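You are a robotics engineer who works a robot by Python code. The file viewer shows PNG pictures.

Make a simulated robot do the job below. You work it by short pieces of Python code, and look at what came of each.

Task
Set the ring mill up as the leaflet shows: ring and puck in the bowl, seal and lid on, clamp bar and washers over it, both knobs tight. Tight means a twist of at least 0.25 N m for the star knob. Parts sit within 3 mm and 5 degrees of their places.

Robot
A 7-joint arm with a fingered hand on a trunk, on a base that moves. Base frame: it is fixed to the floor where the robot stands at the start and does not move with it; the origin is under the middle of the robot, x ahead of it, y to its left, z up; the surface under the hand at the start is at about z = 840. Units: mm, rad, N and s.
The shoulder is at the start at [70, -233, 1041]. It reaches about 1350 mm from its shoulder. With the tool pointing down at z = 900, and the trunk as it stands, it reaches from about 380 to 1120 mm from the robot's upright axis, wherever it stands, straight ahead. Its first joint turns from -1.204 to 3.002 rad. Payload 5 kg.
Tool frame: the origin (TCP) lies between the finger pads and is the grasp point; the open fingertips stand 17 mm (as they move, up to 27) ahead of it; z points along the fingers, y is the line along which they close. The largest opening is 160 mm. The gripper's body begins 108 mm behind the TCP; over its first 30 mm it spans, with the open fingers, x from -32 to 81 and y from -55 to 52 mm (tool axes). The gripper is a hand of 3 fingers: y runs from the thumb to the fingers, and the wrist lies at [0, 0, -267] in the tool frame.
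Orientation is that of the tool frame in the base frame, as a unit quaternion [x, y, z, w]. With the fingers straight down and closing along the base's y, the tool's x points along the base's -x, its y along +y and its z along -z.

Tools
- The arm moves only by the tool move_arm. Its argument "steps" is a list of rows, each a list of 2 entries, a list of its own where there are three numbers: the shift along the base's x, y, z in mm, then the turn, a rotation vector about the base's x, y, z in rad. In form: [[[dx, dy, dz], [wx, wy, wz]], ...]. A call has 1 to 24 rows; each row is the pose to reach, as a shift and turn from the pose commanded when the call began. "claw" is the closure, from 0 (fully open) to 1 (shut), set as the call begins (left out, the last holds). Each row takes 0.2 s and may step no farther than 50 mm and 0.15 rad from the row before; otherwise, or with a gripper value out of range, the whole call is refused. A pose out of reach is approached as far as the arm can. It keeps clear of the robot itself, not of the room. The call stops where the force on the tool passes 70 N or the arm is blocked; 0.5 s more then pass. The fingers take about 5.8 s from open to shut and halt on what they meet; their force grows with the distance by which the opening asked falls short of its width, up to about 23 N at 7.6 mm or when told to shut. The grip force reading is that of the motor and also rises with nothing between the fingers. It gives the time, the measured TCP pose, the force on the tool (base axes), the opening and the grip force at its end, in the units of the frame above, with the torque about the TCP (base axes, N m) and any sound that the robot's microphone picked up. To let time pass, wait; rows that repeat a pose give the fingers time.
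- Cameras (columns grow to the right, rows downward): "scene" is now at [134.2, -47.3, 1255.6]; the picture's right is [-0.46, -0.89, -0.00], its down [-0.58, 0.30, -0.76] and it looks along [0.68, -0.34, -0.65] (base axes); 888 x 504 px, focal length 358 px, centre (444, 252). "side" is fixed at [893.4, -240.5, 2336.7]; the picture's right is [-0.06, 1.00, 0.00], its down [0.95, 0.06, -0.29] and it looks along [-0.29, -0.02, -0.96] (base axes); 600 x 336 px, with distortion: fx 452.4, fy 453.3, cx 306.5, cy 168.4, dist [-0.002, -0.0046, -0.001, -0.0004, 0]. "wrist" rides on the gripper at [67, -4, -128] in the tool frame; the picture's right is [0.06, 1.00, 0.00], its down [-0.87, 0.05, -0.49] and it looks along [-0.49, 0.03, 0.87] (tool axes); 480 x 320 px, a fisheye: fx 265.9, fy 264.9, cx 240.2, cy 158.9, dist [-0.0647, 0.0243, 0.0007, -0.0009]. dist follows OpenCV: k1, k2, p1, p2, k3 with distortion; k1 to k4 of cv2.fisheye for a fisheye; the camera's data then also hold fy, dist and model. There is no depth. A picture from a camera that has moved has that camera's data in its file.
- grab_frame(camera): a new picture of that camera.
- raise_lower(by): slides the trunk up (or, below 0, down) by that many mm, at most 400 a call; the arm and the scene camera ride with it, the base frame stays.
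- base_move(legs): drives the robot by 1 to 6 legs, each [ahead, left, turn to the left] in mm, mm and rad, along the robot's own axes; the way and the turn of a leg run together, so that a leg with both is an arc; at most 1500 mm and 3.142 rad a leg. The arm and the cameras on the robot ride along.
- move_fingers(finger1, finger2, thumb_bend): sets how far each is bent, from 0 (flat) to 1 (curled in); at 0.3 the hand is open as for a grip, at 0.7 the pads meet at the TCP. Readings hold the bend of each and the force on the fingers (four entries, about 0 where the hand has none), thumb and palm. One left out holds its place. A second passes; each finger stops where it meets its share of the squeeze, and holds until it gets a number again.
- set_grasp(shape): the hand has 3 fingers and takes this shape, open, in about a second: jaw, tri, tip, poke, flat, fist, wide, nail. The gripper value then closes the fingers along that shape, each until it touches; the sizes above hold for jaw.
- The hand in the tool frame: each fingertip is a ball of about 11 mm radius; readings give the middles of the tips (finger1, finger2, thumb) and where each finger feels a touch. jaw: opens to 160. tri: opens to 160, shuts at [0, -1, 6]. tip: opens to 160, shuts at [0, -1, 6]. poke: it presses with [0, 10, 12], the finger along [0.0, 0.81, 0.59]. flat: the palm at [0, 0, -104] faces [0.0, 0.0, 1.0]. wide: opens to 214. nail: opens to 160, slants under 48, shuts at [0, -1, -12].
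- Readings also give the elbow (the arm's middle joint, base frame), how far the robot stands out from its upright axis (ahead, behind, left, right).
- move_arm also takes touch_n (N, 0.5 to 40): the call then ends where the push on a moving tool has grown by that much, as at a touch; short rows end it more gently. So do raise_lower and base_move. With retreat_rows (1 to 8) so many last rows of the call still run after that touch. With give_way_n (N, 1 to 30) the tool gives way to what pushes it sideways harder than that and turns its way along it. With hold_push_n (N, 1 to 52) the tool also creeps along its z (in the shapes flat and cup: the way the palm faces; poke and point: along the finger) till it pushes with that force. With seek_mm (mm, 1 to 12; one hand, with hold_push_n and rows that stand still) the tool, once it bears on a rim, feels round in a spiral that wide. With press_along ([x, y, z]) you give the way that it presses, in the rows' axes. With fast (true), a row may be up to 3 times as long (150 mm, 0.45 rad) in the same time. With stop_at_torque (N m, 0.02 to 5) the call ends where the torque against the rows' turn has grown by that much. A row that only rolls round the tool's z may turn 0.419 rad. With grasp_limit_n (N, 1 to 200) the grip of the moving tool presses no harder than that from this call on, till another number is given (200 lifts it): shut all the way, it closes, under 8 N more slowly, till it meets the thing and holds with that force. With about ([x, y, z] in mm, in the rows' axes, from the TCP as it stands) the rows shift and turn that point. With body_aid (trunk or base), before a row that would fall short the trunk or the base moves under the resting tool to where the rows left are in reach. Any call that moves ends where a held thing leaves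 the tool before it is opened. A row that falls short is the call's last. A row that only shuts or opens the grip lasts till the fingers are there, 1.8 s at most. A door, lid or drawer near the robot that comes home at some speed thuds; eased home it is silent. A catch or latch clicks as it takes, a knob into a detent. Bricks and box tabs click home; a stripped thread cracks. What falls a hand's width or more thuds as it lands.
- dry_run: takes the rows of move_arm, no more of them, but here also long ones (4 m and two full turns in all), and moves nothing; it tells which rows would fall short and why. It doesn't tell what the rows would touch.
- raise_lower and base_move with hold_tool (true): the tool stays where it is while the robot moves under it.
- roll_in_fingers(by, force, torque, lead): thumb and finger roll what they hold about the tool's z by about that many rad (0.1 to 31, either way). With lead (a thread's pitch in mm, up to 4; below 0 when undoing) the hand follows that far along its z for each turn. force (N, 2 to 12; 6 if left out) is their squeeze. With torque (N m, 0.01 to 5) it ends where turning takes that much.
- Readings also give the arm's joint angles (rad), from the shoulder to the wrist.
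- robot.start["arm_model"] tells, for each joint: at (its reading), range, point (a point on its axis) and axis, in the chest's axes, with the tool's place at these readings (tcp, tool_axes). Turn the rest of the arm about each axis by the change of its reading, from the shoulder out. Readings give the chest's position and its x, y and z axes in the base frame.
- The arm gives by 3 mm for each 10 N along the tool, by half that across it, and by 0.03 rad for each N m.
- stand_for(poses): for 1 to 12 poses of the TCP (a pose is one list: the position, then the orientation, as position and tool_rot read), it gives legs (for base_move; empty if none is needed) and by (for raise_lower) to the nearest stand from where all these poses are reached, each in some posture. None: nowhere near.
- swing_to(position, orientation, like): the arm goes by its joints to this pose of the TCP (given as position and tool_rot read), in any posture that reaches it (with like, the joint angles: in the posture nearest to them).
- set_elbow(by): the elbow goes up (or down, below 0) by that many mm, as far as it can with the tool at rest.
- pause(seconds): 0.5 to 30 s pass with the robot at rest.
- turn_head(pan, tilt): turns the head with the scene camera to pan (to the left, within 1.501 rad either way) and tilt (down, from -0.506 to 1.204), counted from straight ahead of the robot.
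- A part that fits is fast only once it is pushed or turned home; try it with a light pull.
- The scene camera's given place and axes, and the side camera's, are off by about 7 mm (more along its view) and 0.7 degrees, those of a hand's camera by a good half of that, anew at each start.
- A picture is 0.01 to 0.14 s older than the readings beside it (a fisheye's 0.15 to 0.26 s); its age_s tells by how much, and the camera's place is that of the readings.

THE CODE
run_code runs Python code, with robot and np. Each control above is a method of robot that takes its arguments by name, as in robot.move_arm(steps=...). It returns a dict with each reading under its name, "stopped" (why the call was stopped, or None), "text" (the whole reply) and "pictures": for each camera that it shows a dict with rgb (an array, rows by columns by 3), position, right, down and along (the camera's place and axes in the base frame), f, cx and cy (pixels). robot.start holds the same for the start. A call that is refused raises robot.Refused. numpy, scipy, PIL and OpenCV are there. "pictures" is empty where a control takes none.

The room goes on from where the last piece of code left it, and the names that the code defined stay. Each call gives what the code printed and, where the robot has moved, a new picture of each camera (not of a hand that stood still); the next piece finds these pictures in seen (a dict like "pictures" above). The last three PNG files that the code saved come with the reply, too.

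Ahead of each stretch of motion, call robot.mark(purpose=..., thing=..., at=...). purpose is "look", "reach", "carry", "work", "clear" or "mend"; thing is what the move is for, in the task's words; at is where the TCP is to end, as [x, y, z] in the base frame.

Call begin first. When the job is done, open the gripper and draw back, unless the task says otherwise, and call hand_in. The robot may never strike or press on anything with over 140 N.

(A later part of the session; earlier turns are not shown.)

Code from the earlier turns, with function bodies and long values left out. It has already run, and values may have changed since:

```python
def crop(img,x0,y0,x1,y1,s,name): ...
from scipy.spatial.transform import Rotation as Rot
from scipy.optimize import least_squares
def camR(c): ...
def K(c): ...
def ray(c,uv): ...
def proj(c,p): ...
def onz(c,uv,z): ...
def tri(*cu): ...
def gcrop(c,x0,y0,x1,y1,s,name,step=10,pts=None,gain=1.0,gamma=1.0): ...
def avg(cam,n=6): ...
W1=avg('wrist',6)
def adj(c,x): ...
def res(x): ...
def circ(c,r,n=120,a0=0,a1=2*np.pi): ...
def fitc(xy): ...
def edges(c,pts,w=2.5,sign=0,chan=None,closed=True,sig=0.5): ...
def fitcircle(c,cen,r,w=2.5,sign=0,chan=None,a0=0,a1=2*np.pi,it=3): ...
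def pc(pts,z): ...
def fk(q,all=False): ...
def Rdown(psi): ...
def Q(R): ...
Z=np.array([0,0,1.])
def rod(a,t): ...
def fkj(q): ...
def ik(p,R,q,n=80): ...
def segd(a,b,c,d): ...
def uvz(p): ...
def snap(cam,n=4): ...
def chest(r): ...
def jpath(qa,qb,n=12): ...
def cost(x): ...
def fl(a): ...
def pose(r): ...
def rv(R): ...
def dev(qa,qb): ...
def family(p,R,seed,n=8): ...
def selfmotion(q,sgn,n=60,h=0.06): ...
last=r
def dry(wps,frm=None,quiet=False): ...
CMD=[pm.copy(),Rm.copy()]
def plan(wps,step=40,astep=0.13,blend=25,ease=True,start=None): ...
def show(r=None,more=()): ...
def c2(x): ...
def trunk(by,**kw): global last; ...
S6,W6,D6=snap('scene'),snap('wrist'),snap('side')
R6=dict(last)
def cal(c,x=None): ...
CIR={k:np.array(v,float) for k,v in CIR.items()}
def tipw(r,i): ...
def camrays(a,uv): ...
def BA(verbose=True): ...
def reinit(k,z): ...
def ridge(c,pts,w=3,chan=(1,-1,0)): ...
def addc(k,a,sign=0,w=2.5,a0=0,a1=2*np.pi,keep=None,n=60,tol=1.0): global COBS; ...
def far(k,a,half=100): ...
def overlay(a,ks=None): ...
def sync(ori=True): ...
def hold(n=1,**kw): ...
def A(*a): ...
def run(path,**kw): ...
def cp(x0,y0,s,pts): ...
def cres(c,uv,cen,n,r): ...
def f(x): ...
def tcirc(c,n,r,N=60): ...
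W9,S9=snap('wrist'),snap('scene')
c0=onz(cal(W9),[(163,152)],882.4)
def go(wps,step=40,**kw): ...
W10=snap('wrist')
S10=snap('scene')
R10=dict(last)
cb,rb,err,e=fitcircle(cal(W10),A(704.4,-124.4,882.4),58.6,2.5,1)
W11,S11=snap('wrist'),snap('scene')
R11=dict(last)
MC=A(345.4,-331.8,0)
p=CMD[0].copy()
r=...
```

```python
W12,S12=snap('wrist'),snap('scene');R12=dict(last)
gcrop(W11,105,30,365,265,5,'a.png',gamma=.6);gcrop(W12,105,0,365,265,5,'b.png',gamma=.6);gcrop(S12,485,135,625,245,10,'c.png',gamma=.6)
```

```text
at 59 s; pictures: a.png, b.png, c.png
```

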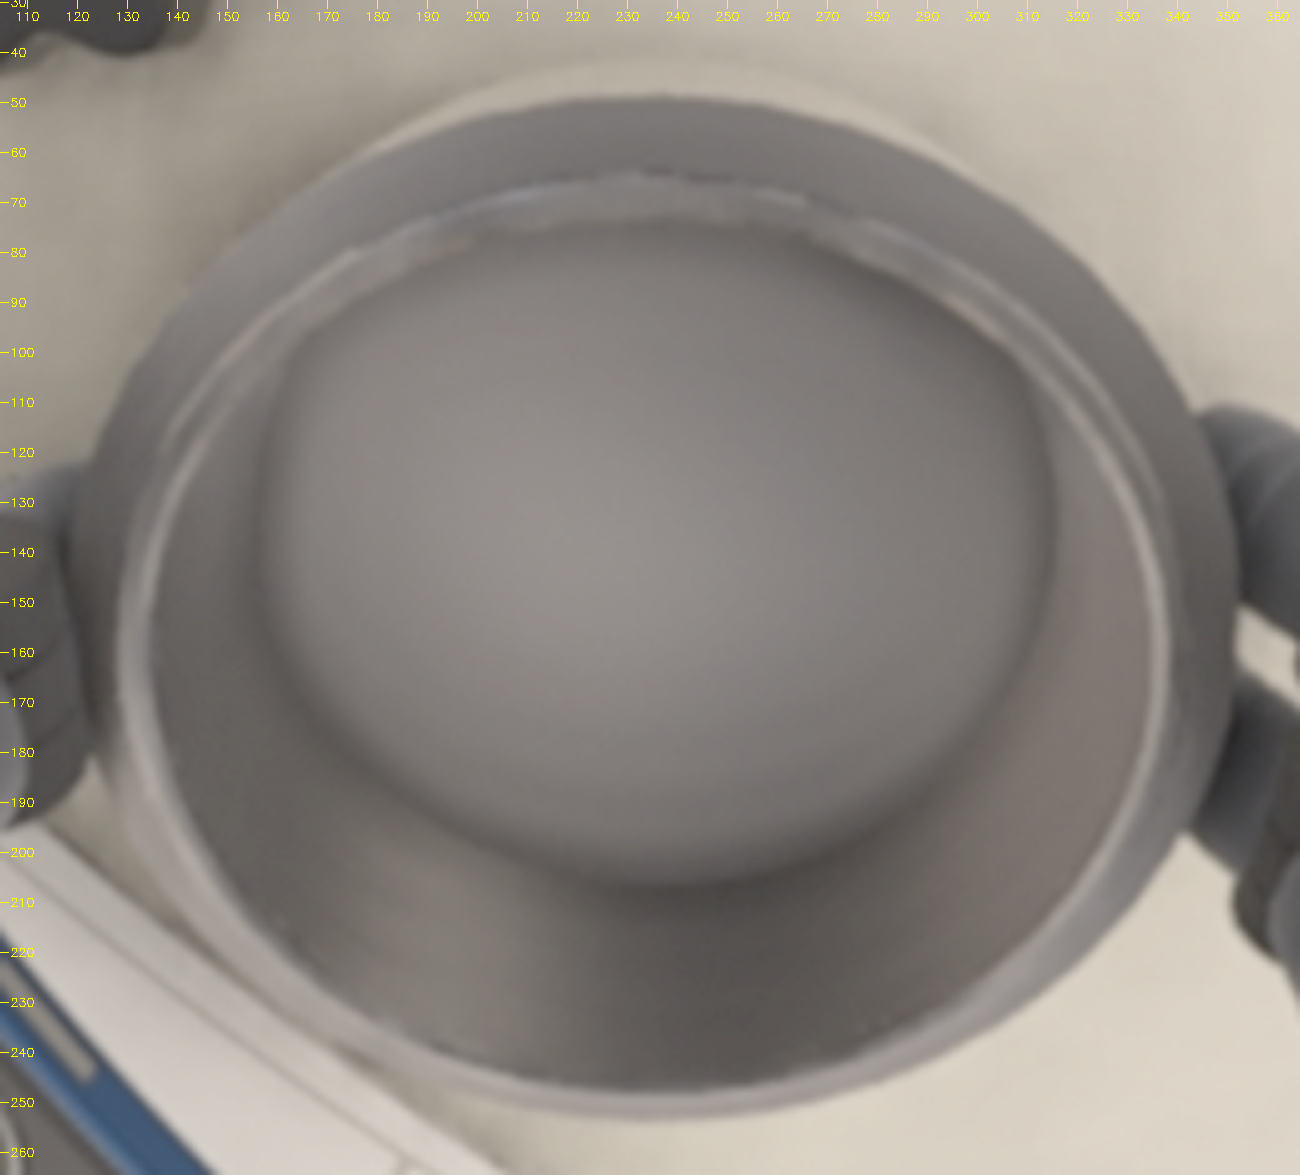

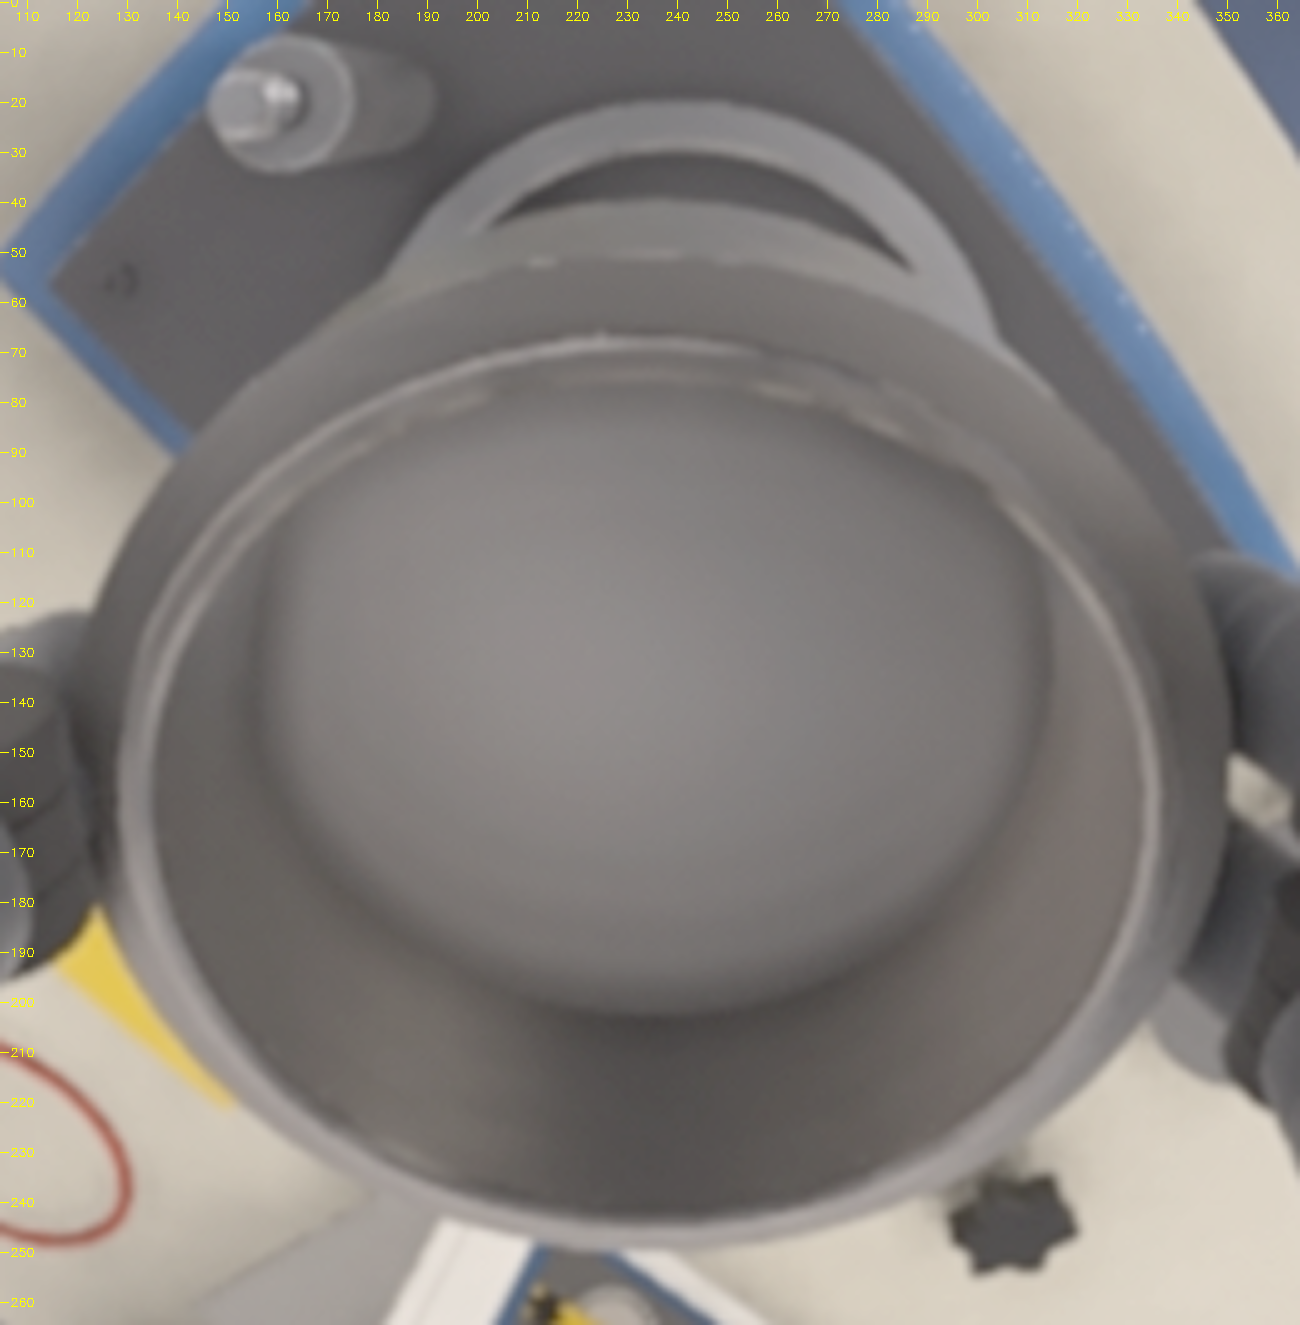

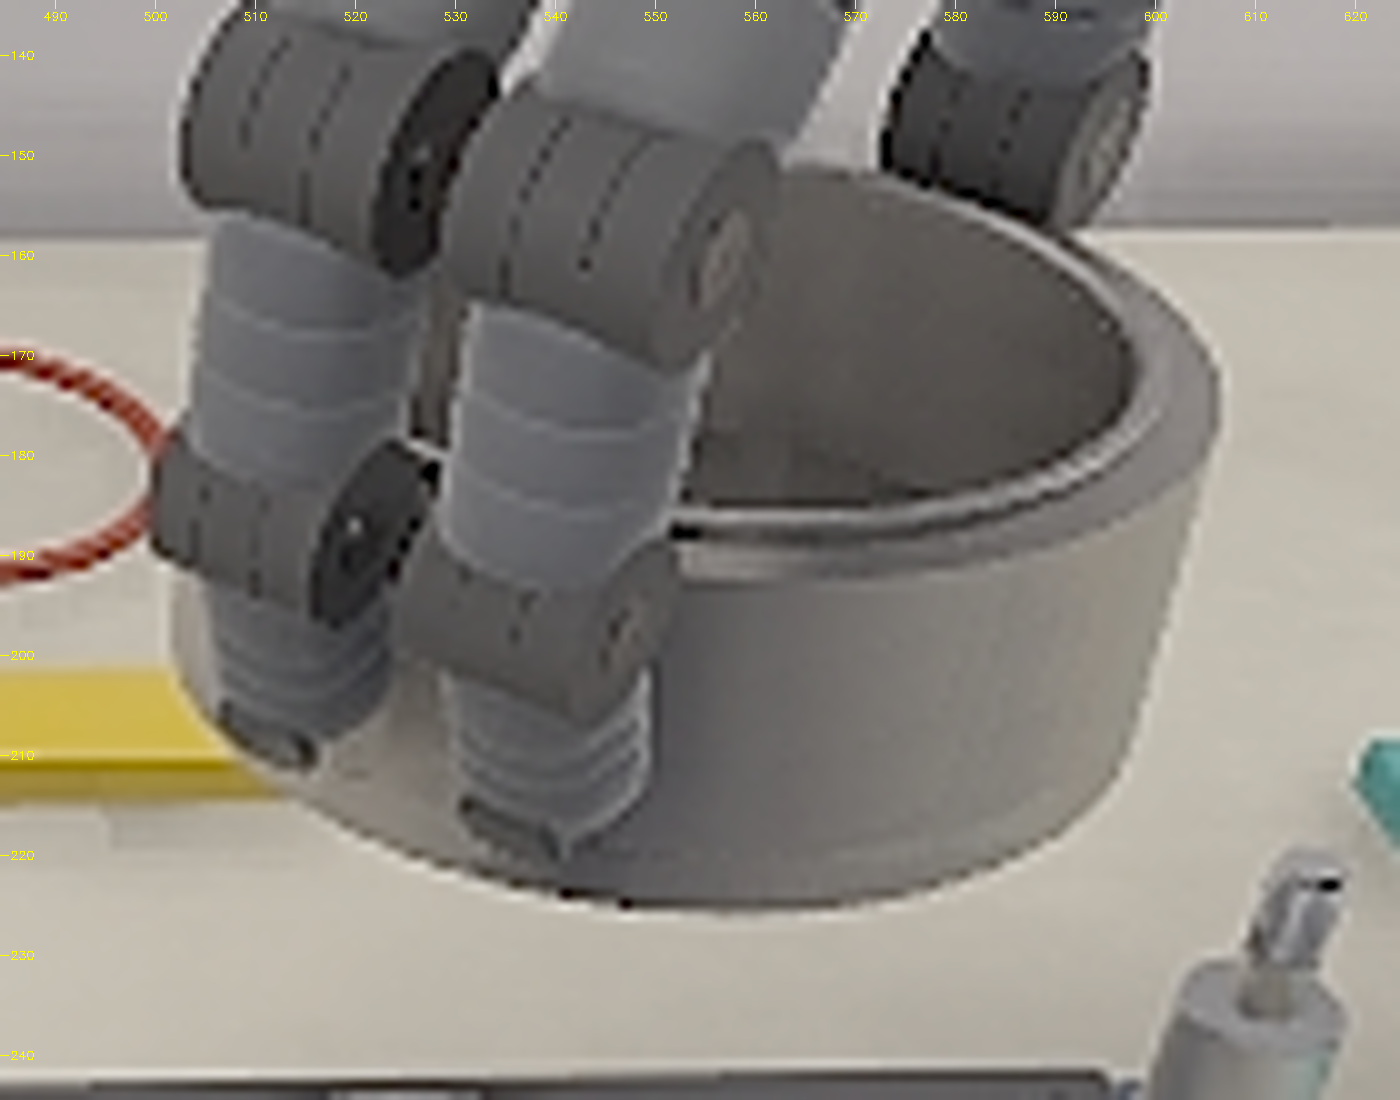

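```python
sh11=cp(105,30,5,[(655,95),(500,113),(370,160),(250,232),(160,325),(92,455),(800,112),(920,158),(1040,232),(1130,320),(1195,418),(1236,560),(1228,710),(1183,830),(1110,930)])
li11=cp(105,30,5,[(660,1092),(500,1070),(350,995),(230,880),(165,750),(152,640),(175,520),(830,1072),(980,990),(1090,870),(1145,730),(1148,600),(1100,470),(1010,355),(900,278),(780,233),(640,220),(520,232)])
lo11=cp(105,30,5,[(660,1121),(117,670),(1170,650),(640,174)])
fl11=cp(105,30,5,[(670,885),(800,862),(930,790),(1030,650),(1056,520),(520,852),(380,768),(285,640),(262,520)])
bo11=cp(105,30,5,[(650,58),(540,70),(780,70)])
c11=cal(W11);c10=cal(S10);_,_,_,e10=fitcircle(c10,A(709,-126.5,882.4),58.6,2,1)
def f(x):
    c=A(x[0],x[1],0)
    return np.r_[cres(c11,sh11,c+Z*x[2],Z,x[3]),cres(c11,li11,c+Z*x[4],Z,x[5]),cres(c11,fl11,c+Z*x[6],Z,x[5])*.3,cres(c11,lo11,c+Z*x[4],Z,x[7])*.3,cres(c11,bo11,c+Z*841,Z,x[3])*.3,(x[3]-58.6)*2]
s=least_squares(f,[706,-125,883,58.6,887,49,848,52]);x=s.x;print(x,np.round(s.fun,1));BW=x.copy()
for z in(881,882.4,884,886):print(z,fitc(onz(c10,e10,z)))
sh12=cp(105,0,5,[(660,255),(540,262),(178,458),(92,612),(240,385),(1000,343),(1100,443),(1195,570),(1231,700),(1225,830),(1170,975),(1100,1062),(820,277)])
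li12=cp(105,0,5,[(660,1222),(500,1203),(350,1137),(230,1020),(165,890),(153,790),(178,670),(830,1203),(980,1128),(1090,1000),(1140,870),(1140,745),(1095,620),(1005,510)])
fl12=cp(105,0,5,[(660,1016),(800,995),(930,925),(1030,785),(1053,660),(520,987),(380,905),(285,775),(262,660)])
bo12=cp(105,0,5,[(660,199),(560,207),(500,218),(780,212),(900,266)])
shS=cp(485,135,10,[(1222,400),(1205,335),(1150,272),(1195,475),(1100,533),(950,570),(780,584)])
liS=cp(485,135,10,[(1135,375),(1100,305),(1020,240),(900,186),(1100,443),(1000,488),(860,508),(720,506)])
boS=cp(485,135,10,[(750,912),(560,893),(420,850),(290,790),(900,899),(1030,857),(1110,790),(185,690)])
cW,cS=cal(W12),cal(S12)
def f(x,wS=.4):
    n=A(x[3],x[4],1);n/=np.linalg.norm(n);c=x[:3];h=lambda z:c+n*(z-840)
    return np.r_[cres(cW,sh12,h(BW[2]),n,BW[3]),cres(cW,li12,h(BW[4]),n,BW[5]),cres(cW,fl12,h(BW[6]),n,BW[5])*.5,cres(cW,bo12,h(841),n,BW[3])*.5,wS*cres(cS,shS,h(BW[2]),n,BW[3]),wS*cres(cS,liS,h(BW[4]),n,BW[5]),wS*cres(cS,boS,h(841),n,BW[3])]
for wS in(0,.4,3):
    s=least_squares(f,[345,-333,1018,0,0],args=(wS,));print(wS,s.x[:3]-pose(R12)[0],np.round(s.x[3:],3),np.abs(s.fun).max())
print('seat by wrist',fitcircle(cW,CIR['seatO'][:3],70,3,-1,a0=np.radians(125),a1=np.radians(245))[:3],onz(cW,cp(105,0,5,[(675,99),(675,151),(238,104)]),896),onz(cW,cp(105,0,5,[(238,104)]),988.5))
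```

```text
[ 710.67 -125.77  884.64   58.57  888.42   48.48  849.42   52.19] [ 0.  -0.1 -0.1  0.2  0.4  0.4  0.1 -0.3 -0.4 -0.3  0.   0.1  0.  -0.  -0.2  0.3  0.3 -0.7 -0.7 -0.3 -0.3 -0.2  1.3  0.1 -0.4 -0.5 -0.3 -0.3  0.
  0.3  0.5  0.3  0.5  0.3  0.2  0.2 -0.  -0.  -0.3 -0.3 -0.1 -0.1  0.6 -0.  -0.7  0.1  0.1  0.2  0.2 -0.1]
881 (array([ 711.97, -127.44,   58.75]), np.float64(0.5329675114841663))
882.4 (array([ 710.01, -126.8 ,   58.53]), np.float64(0.531390584584976))
884 (array([ 707.78, -126.07,   58.28]), np.float64(0.5295882050447887))
886 (array([ 704.98, -125.16,   57.97]), np.float64(0.5273349532288449))
0 [  5.24   0.03 -32.91] [ 0.03 -0.01] 1.2923255926017703
0.4 [  4.33  -0.38 -31.83] [ 0.04 -0.  ] 1.784730882453988
3 [  4.39  -1.65 -31.15] [ 0.01 -0.01] 9.57887425305504
seat by wrist (array([ 346.08, -330.37,  897.15]), np.float64(69.25196992462827), np.float64(0.09482312599566001)) [[ 276.65 -336.    896.  ]
 [ 287.83 -335.25  896.  ]
 [ 277.44 -426.62  896.  ]] [ 278.87 -395.73  988.5 ]
at 59 s; pictures: none, as the robot has not moved
```

```python
Rb=Rot.from_rotvec([0,-.033,0]).as_matrix()@pose(R12)[1]
offb=pose(R12)[1].T@A(4.7,-.6,-32)
MC=A(345.7,-331.4,0)
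tp=MC+Z*903-Rb@offb;print(tp)
robot.mark(purpose='carry',thing='bowl',at=fl(tp-Z*14))
r=go([(tp+Z*85,Rb),tp],step=18,blend=10);show(r,('finger forces',))
W13,S13=snap('wrist'),snap('scene');R13=dict(last)
p,R=pose(last);cb=p+R@offb;print(cb)
P3=np.r_[circ(cb,58.6),circ(cb+Z*44,58.6),circ(CIR['seatO'][:3],70)]
gcrop(S13,455,190,635,325,8,'a.png',gamma=.7,pts=proj(cal(S13),P3));gcrop(W13,95,0,375,265,4.5,'b.png',gamma=.6,pts=proj(cal(W13),P3))
```

```text
[ 339.95 -330.8   934.83]
stop: None | p [ 340.1 -330.3  935.9] cmd [ 339.95 -330.8   934.83] psi 0.1 z [0.036, 0.0, -0.999] | F [-0.5, 0.0, -16.7] M [0.05, 0.14, 0.01] w 104.8 g 22.9 | q [2.487, 0.71, -2.009, 2.389, -1.182, 0.571, 0.859] chest z 1040.5 ('finger forces', [11.7, 12.4, 0.1, 0.0, 24.1, 0.0])
    {'touch': [[13.4, 52.7, 6.9], [-14.0, 54.7, 7.0], [-1.4, -61.2, 0.7]], "joints allow a turn about the tool's z of": [2.094, -3.84], 'stops so far': 1}
[ 345.88 -330.91  904.08]
at 62 s; pictures: scene, wrist, side, a.png, b.png
```

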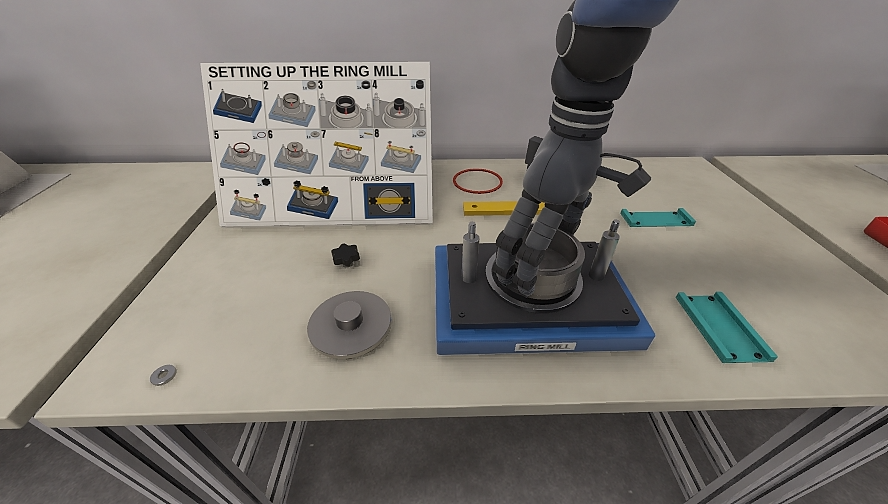

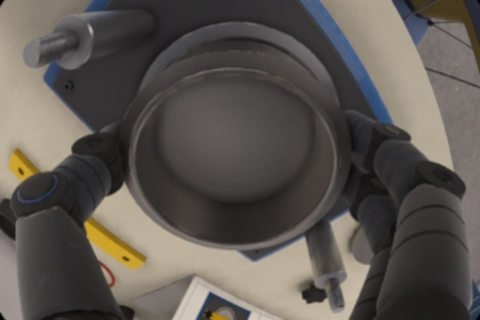

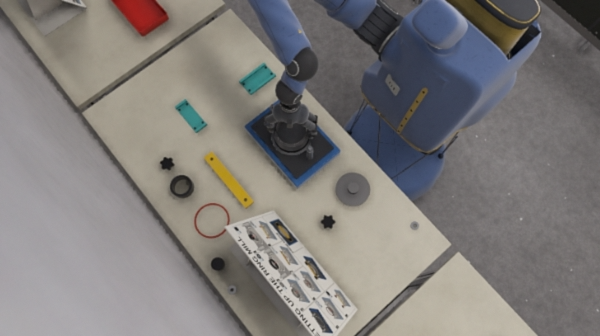

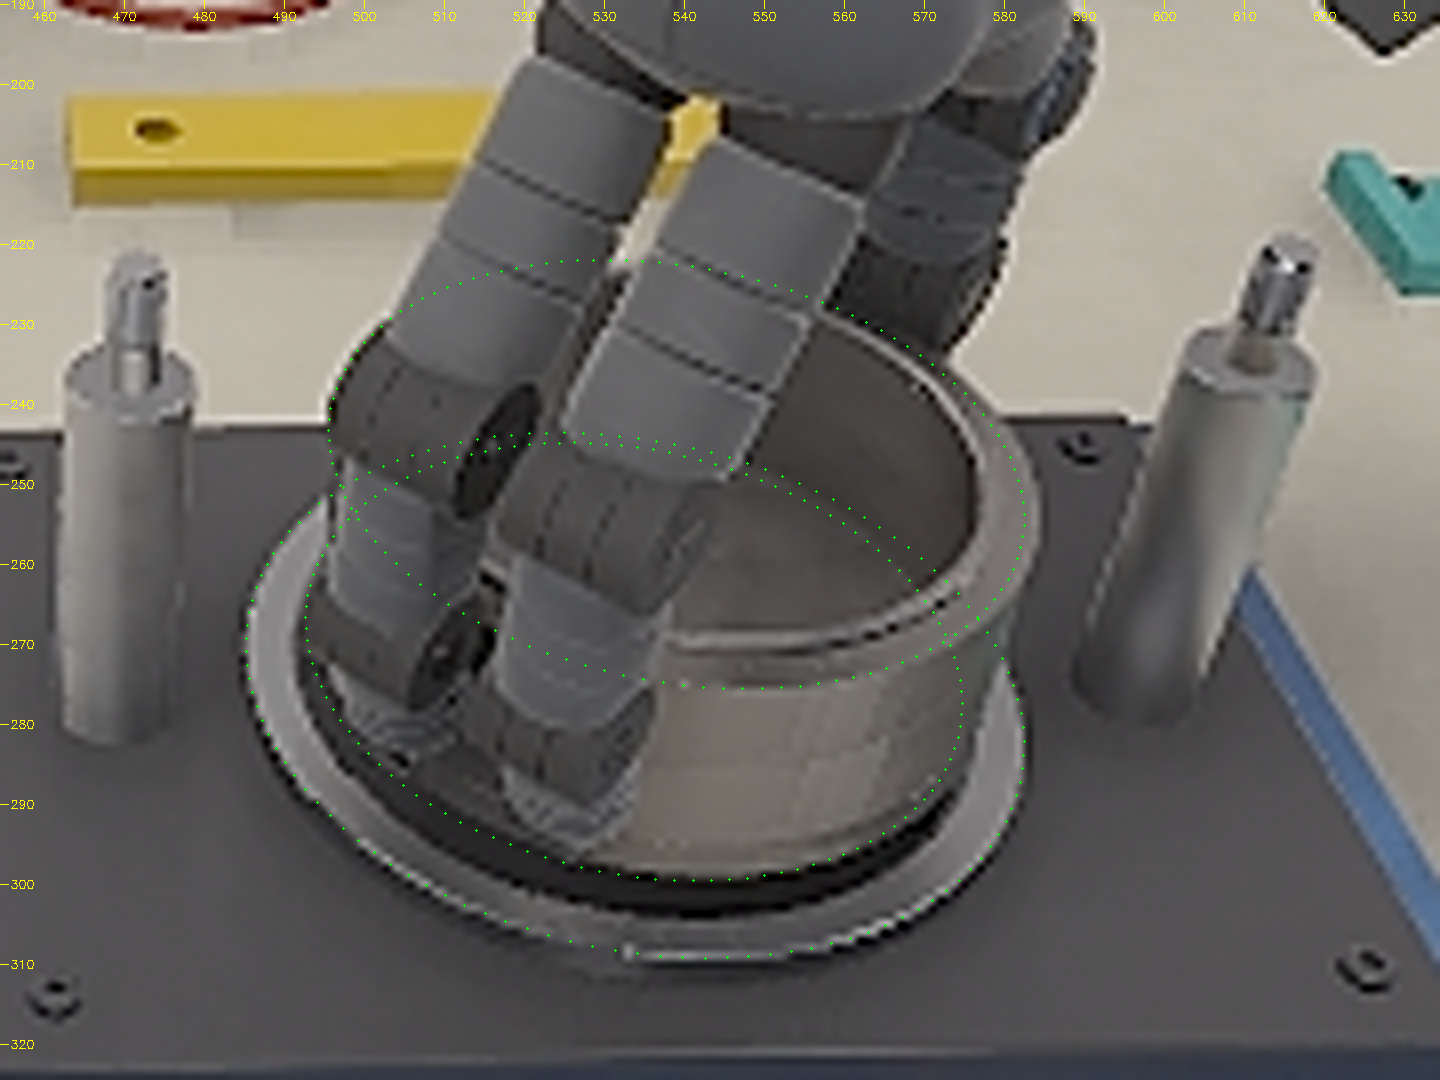

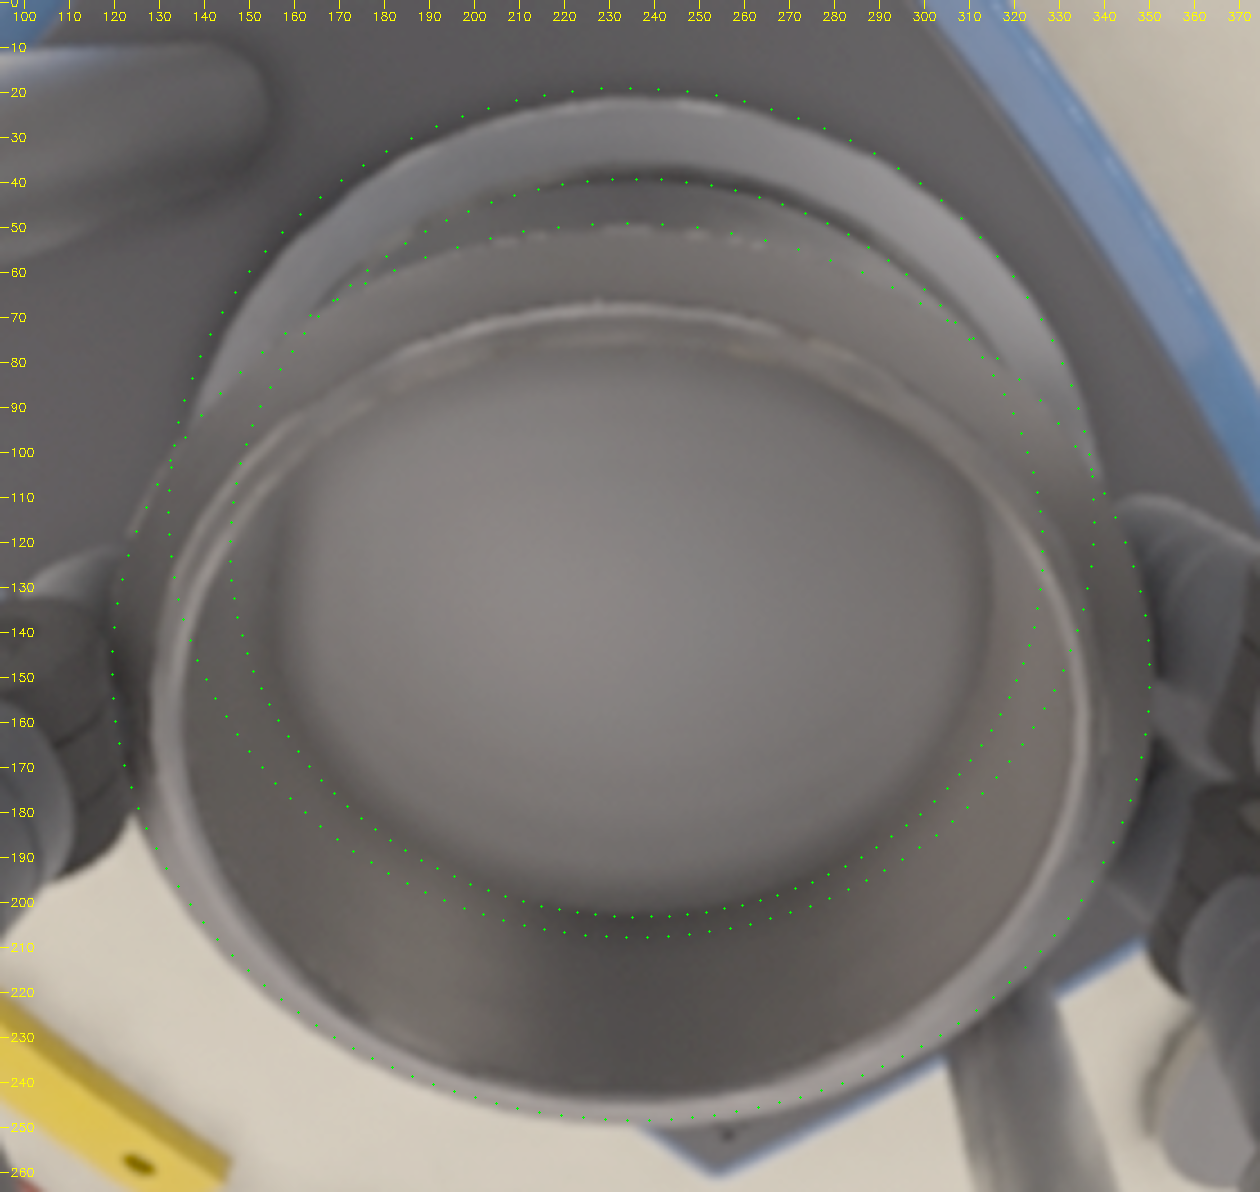

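```python
cW=cal(W13)
co,ro,err,e=fitcircle(cW,CIR['seatO'][:3]+A(1,1,0),69.5,3,-1,a0=np.radians(115),a1=np.radians(245));print(co,ro,err)
ci,ri,err,e=fitcircle(cW,co,59.7,2.5,1,a0=np.radians(130),a1=np.radians(225));print(ci,ri,err)
tgt=A(co[0]-ro+69.6,co[1],0);dxy=(tgt-cb)*[1,1,0];print(dxy)
p,R=pose(last)
robot.mark(purpose='carry',thing='bowl',at=fl(p+dxy-Z*15))
sync()
r=run([(p+dxy-Z*z,R) for z in(2,4,6,8,10,12,14,16,18,20,22)],touch_n=12);show(r,('finger forces',))
```

```text
[ 346.77 -330.42  897.15] 69.85887059622654 0.11716170463255793
[ 348.88 -330.04  897.15] 63.03919477236009 0.1055644364497752
[ 0.63  0.49 -0.  ]
stop: stopped in row 11: the force on the tool changed by as much as was asked; the commanded pose now lies on the row's line, as far along as the tool got | p [ 341.5 -330.   922.3] cmd [ 341.5 -330.   922.3] psi 0.1 z [0.036, 0.0, -0.999] | F [0.1, -0.7, -12.5] M [0.03, 0.06, -0.03] w 104.7 g 22.9 | q [2.464, 0.705, -2.016, 2.398, -1.171, 0.539, 0.871] chest z 1040.7 ('finger forces', [11.7, 12.4, 0.0, 0.1, 24.3, 0.0])
    {'touch': [[14.4, 53.0, 7.4], [-14.1, 55.5, 6.7], [-1.0, -61.0, 1.4]], "joints allow a turn about the tool's z of": [2.094, -3.84], 'stops so far': 1, 'stopped in row 11': "the force on the tool changed by as much as was asked; the commanded pose now lies on the row's line, as far along as the tool got"}
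at 65 s; pictures: scene, wrist, side
```

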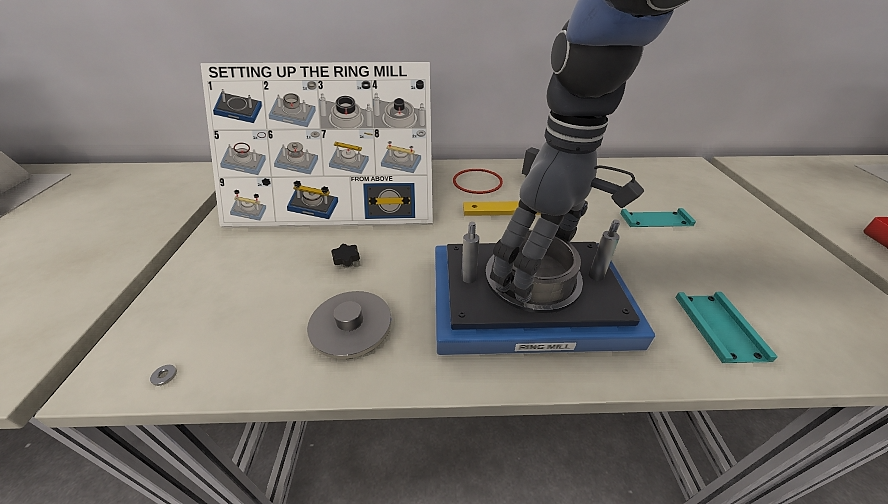

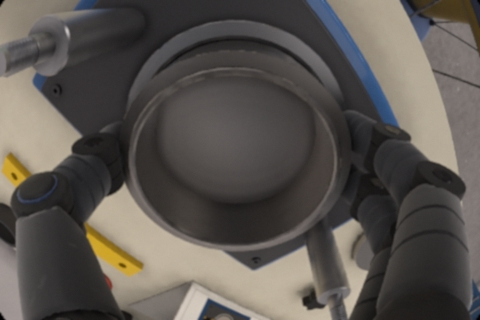

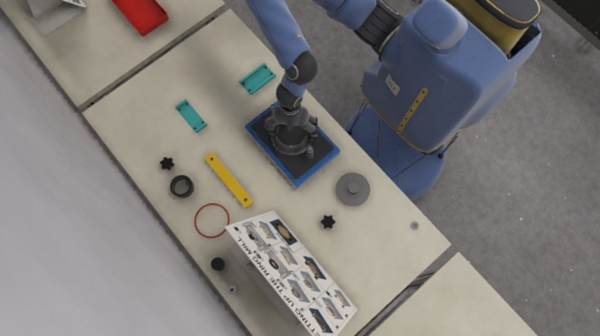

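```python
r=run([(CMD[0]-Z*1.2,CMD[1]),(CMD[0]-Z*2.5,CMD[1])]);show(r)
robot.mark(purpose='clear',thing='bowl',at=[345,-335,1030])
r=hold(1,claw=0.12);show(r,('fingertips',))
if 'touch' not in r:
    W14,S14=snap('wrist',3),snap('scene',3);R14=dict(last)
    r=go([pose(last)[0]+Z*50,(A(345,-335,1035),Rdown(0))],step=30);show(r)
    W15,S15=snap('wrist'),snap('scene');R15=dict(last)
    gcrop(W15,100,0,380,210,5,'a.png',gamma=.6);gcrop(S15,455,200,635,325,8,'b.png',gamma=.7)
```

```text
stop: None | p [ 341.  -329.8  922.1] cmd [ 341.5 -330.   919.8] psi 0.1 z [0.038, -0.002, -0.999] | F [0.4, 1.6, -8.1] M [0.04, 0.04, -0.05] w 104.8 g 23.3 | q [2.464, 0.709, -2.016, 2.4, -1.171, 0.538, 0.871] chest z 1041.0
    {'touch': [[13.9, 52.2, 7.0], [-14.1, 55.6, 7.2], [-1.0, -60.0, 1.0]], "joints allow a turn about the tool's z of": [2.094, -3.84], 'stops so far': 1}
stop: None | p [ 341. -330.  922.] cmd [ 341.5 -330.   919.8] psi 0.1 z [0.038, -0.002, -0.999] | F [0.0, 0.0, 1.3] M [0.02, -0.01, 0.02] w 141.2 g 0.1 | q [2.461, 0.709, -2.014, 2.398, -1.173, 0.536, 0.869] chest z 1040.9 ('fingertips', [[14.8, 80.8, 6.7], [-14.8, 80.9, 6.7], [0.2, -82.5, 4.8]])
    {'mean force': [-0.38, -0.15, -2.25], "joints allow a turn about the tool's z of": [2.094, -3.84], 'stops so far': 1}
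stop: None | p [ 343.2 -333.  1030.5] cmd [ 345. -335. 1035.] psi 0.2 z [-0.0, 0.002, -1.0] | F [0.1, 0.7, 0.0] M [-0.02, -0.01, 0.02] w 141.2 g 0.1 | q [2.604, 0.675, -1.983, 2.264, -1.279, 0.773, 0.744] chest z 1041.7
    {"joints allow a turn about the tool's z of": [2.269, -3.665], 'stops so far': 1}
at 69 s; pictures: scene, wrist, side, a.png, b.png
```

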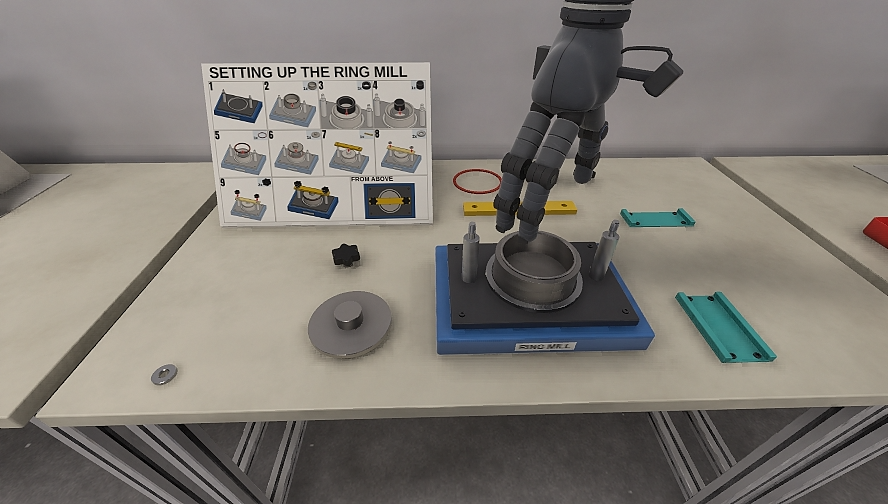

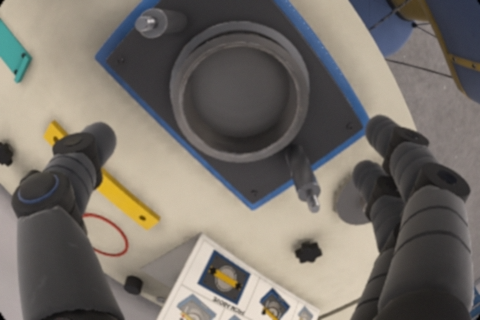

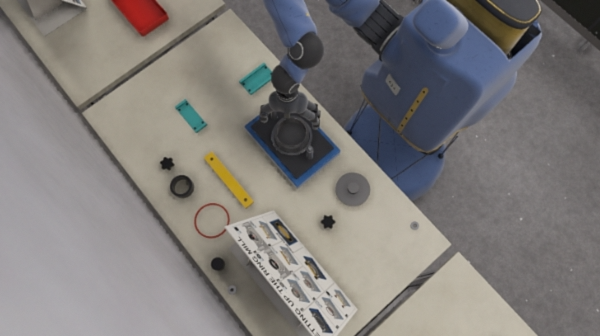

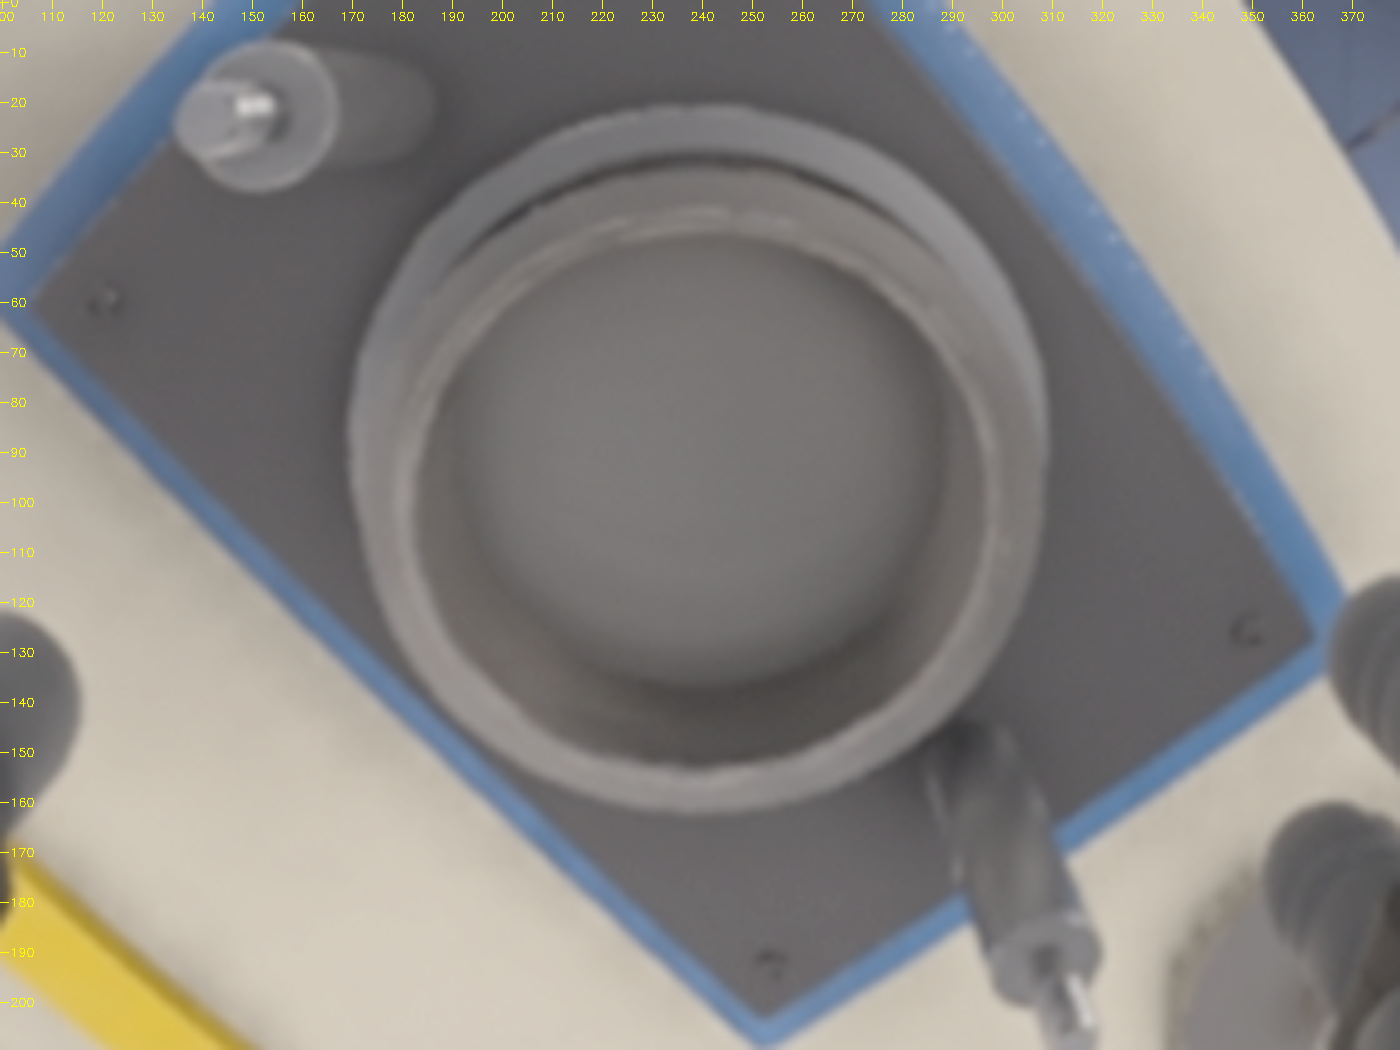

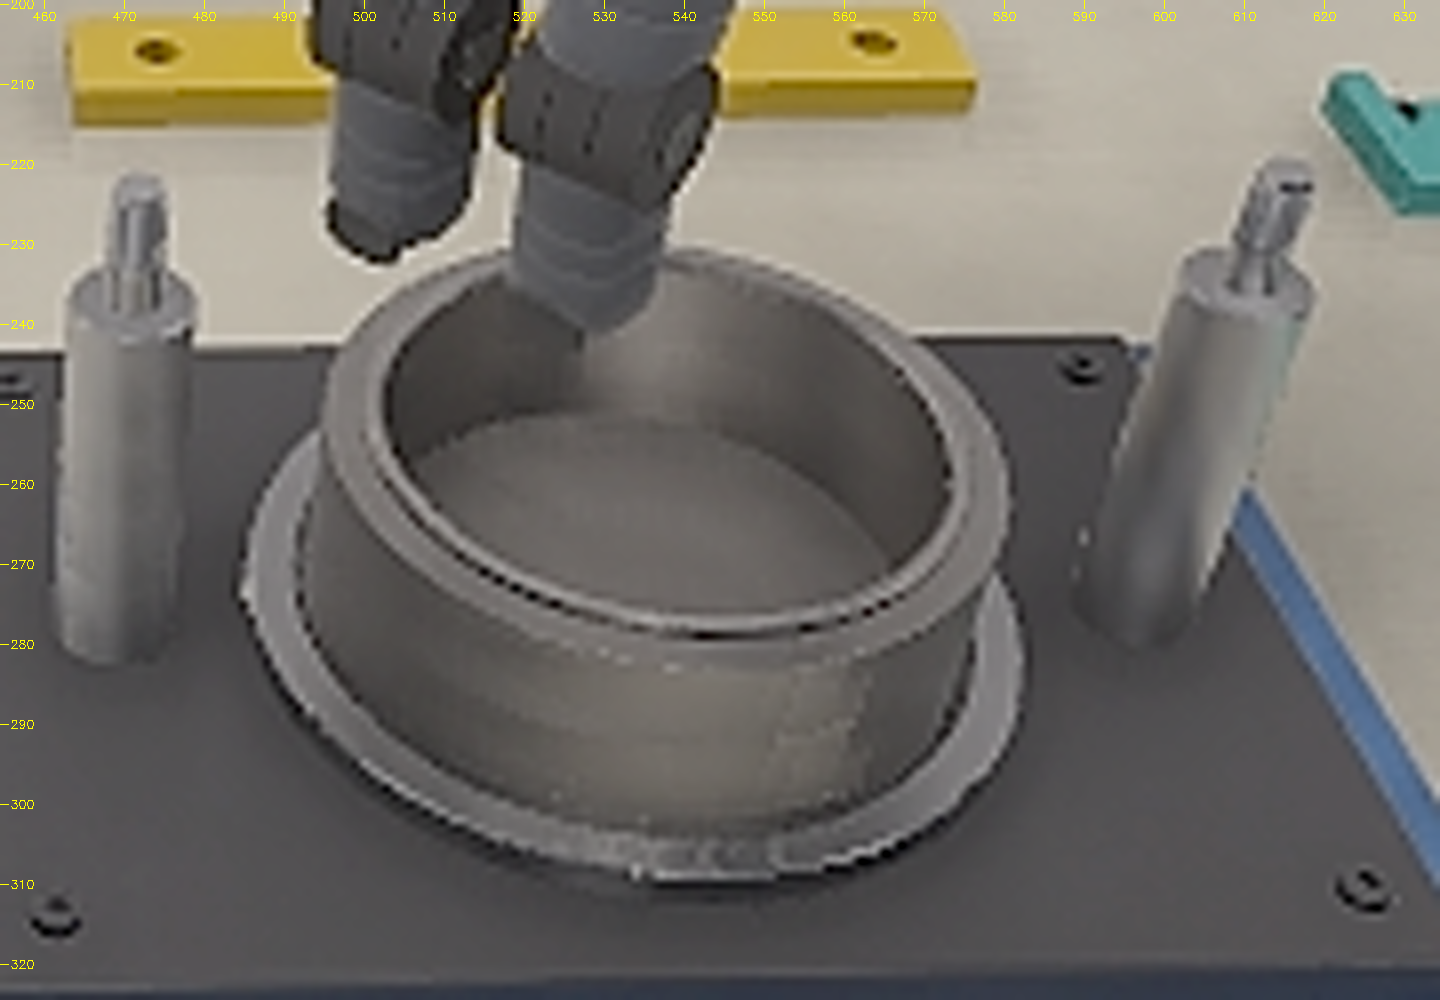

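```python
prs=[(W6,R6),(W10,R10),(W11,R11),(W12,R12),(W13,R13),(W14,R14),(W15,R15),(W1,robot.start)]
for c,r_ in prs: p,R=pose(r_);print(R.T@(c['position']-p),np.degrees(rv(R.T@camR(c))))
use=[prs[i] for i in(2,5,7)]
MT=np.mean([pose(r_)[1].T@(c['position']-pose(r_)[0]) for c,r_ in use],0);MR=Rot.from_matrix([pose(r_)[1].T@camR(c) for c,r_ in prs]).mean().as_matrix()
def tool(c): R=camR(c)@MR.T;return c['position']-R@MT,R
print(tool(W15)[0],tool(snap('wrist',1))[0])
gcrop(W14,0,0,260,130,5.5,'a.png',gamma=.6);gcrop(W14,230,180,400,320,7,'b.png',gamma=.6);gcrop(W15,270,150,350,230,12,'c.png',gamma=.6)
```

```text
[  66.93   -5.63 -128.83] [-23.63 -22.11  84.33]
[  66.5    -2.49 -129.4 ] [-23.53 -22.16  84.4 ]
[  67.59   -3.69 -128.59] [-23.57 -22.11  84.53]
[  66.26   -3.33 -128.63] [-23.66 -22.1   84.42]
[  66.38   -3.26 -129.77] [-23.49 -22.2   84.35]
[  66.7    -4.72 -127.92] [-23.66 -22.11  84.43]
[  66.42   -3.68 -129.61] [-23.58 -22.25  84.37]
[  66.5    -3.96 -130.59] [-23.8  -21.97  84.48]
[ 343.85 -332.77 1031.14] [ 343.85 -332.77 1031.14]
at 69 s; pictures: a.png, b.png, c.png
```

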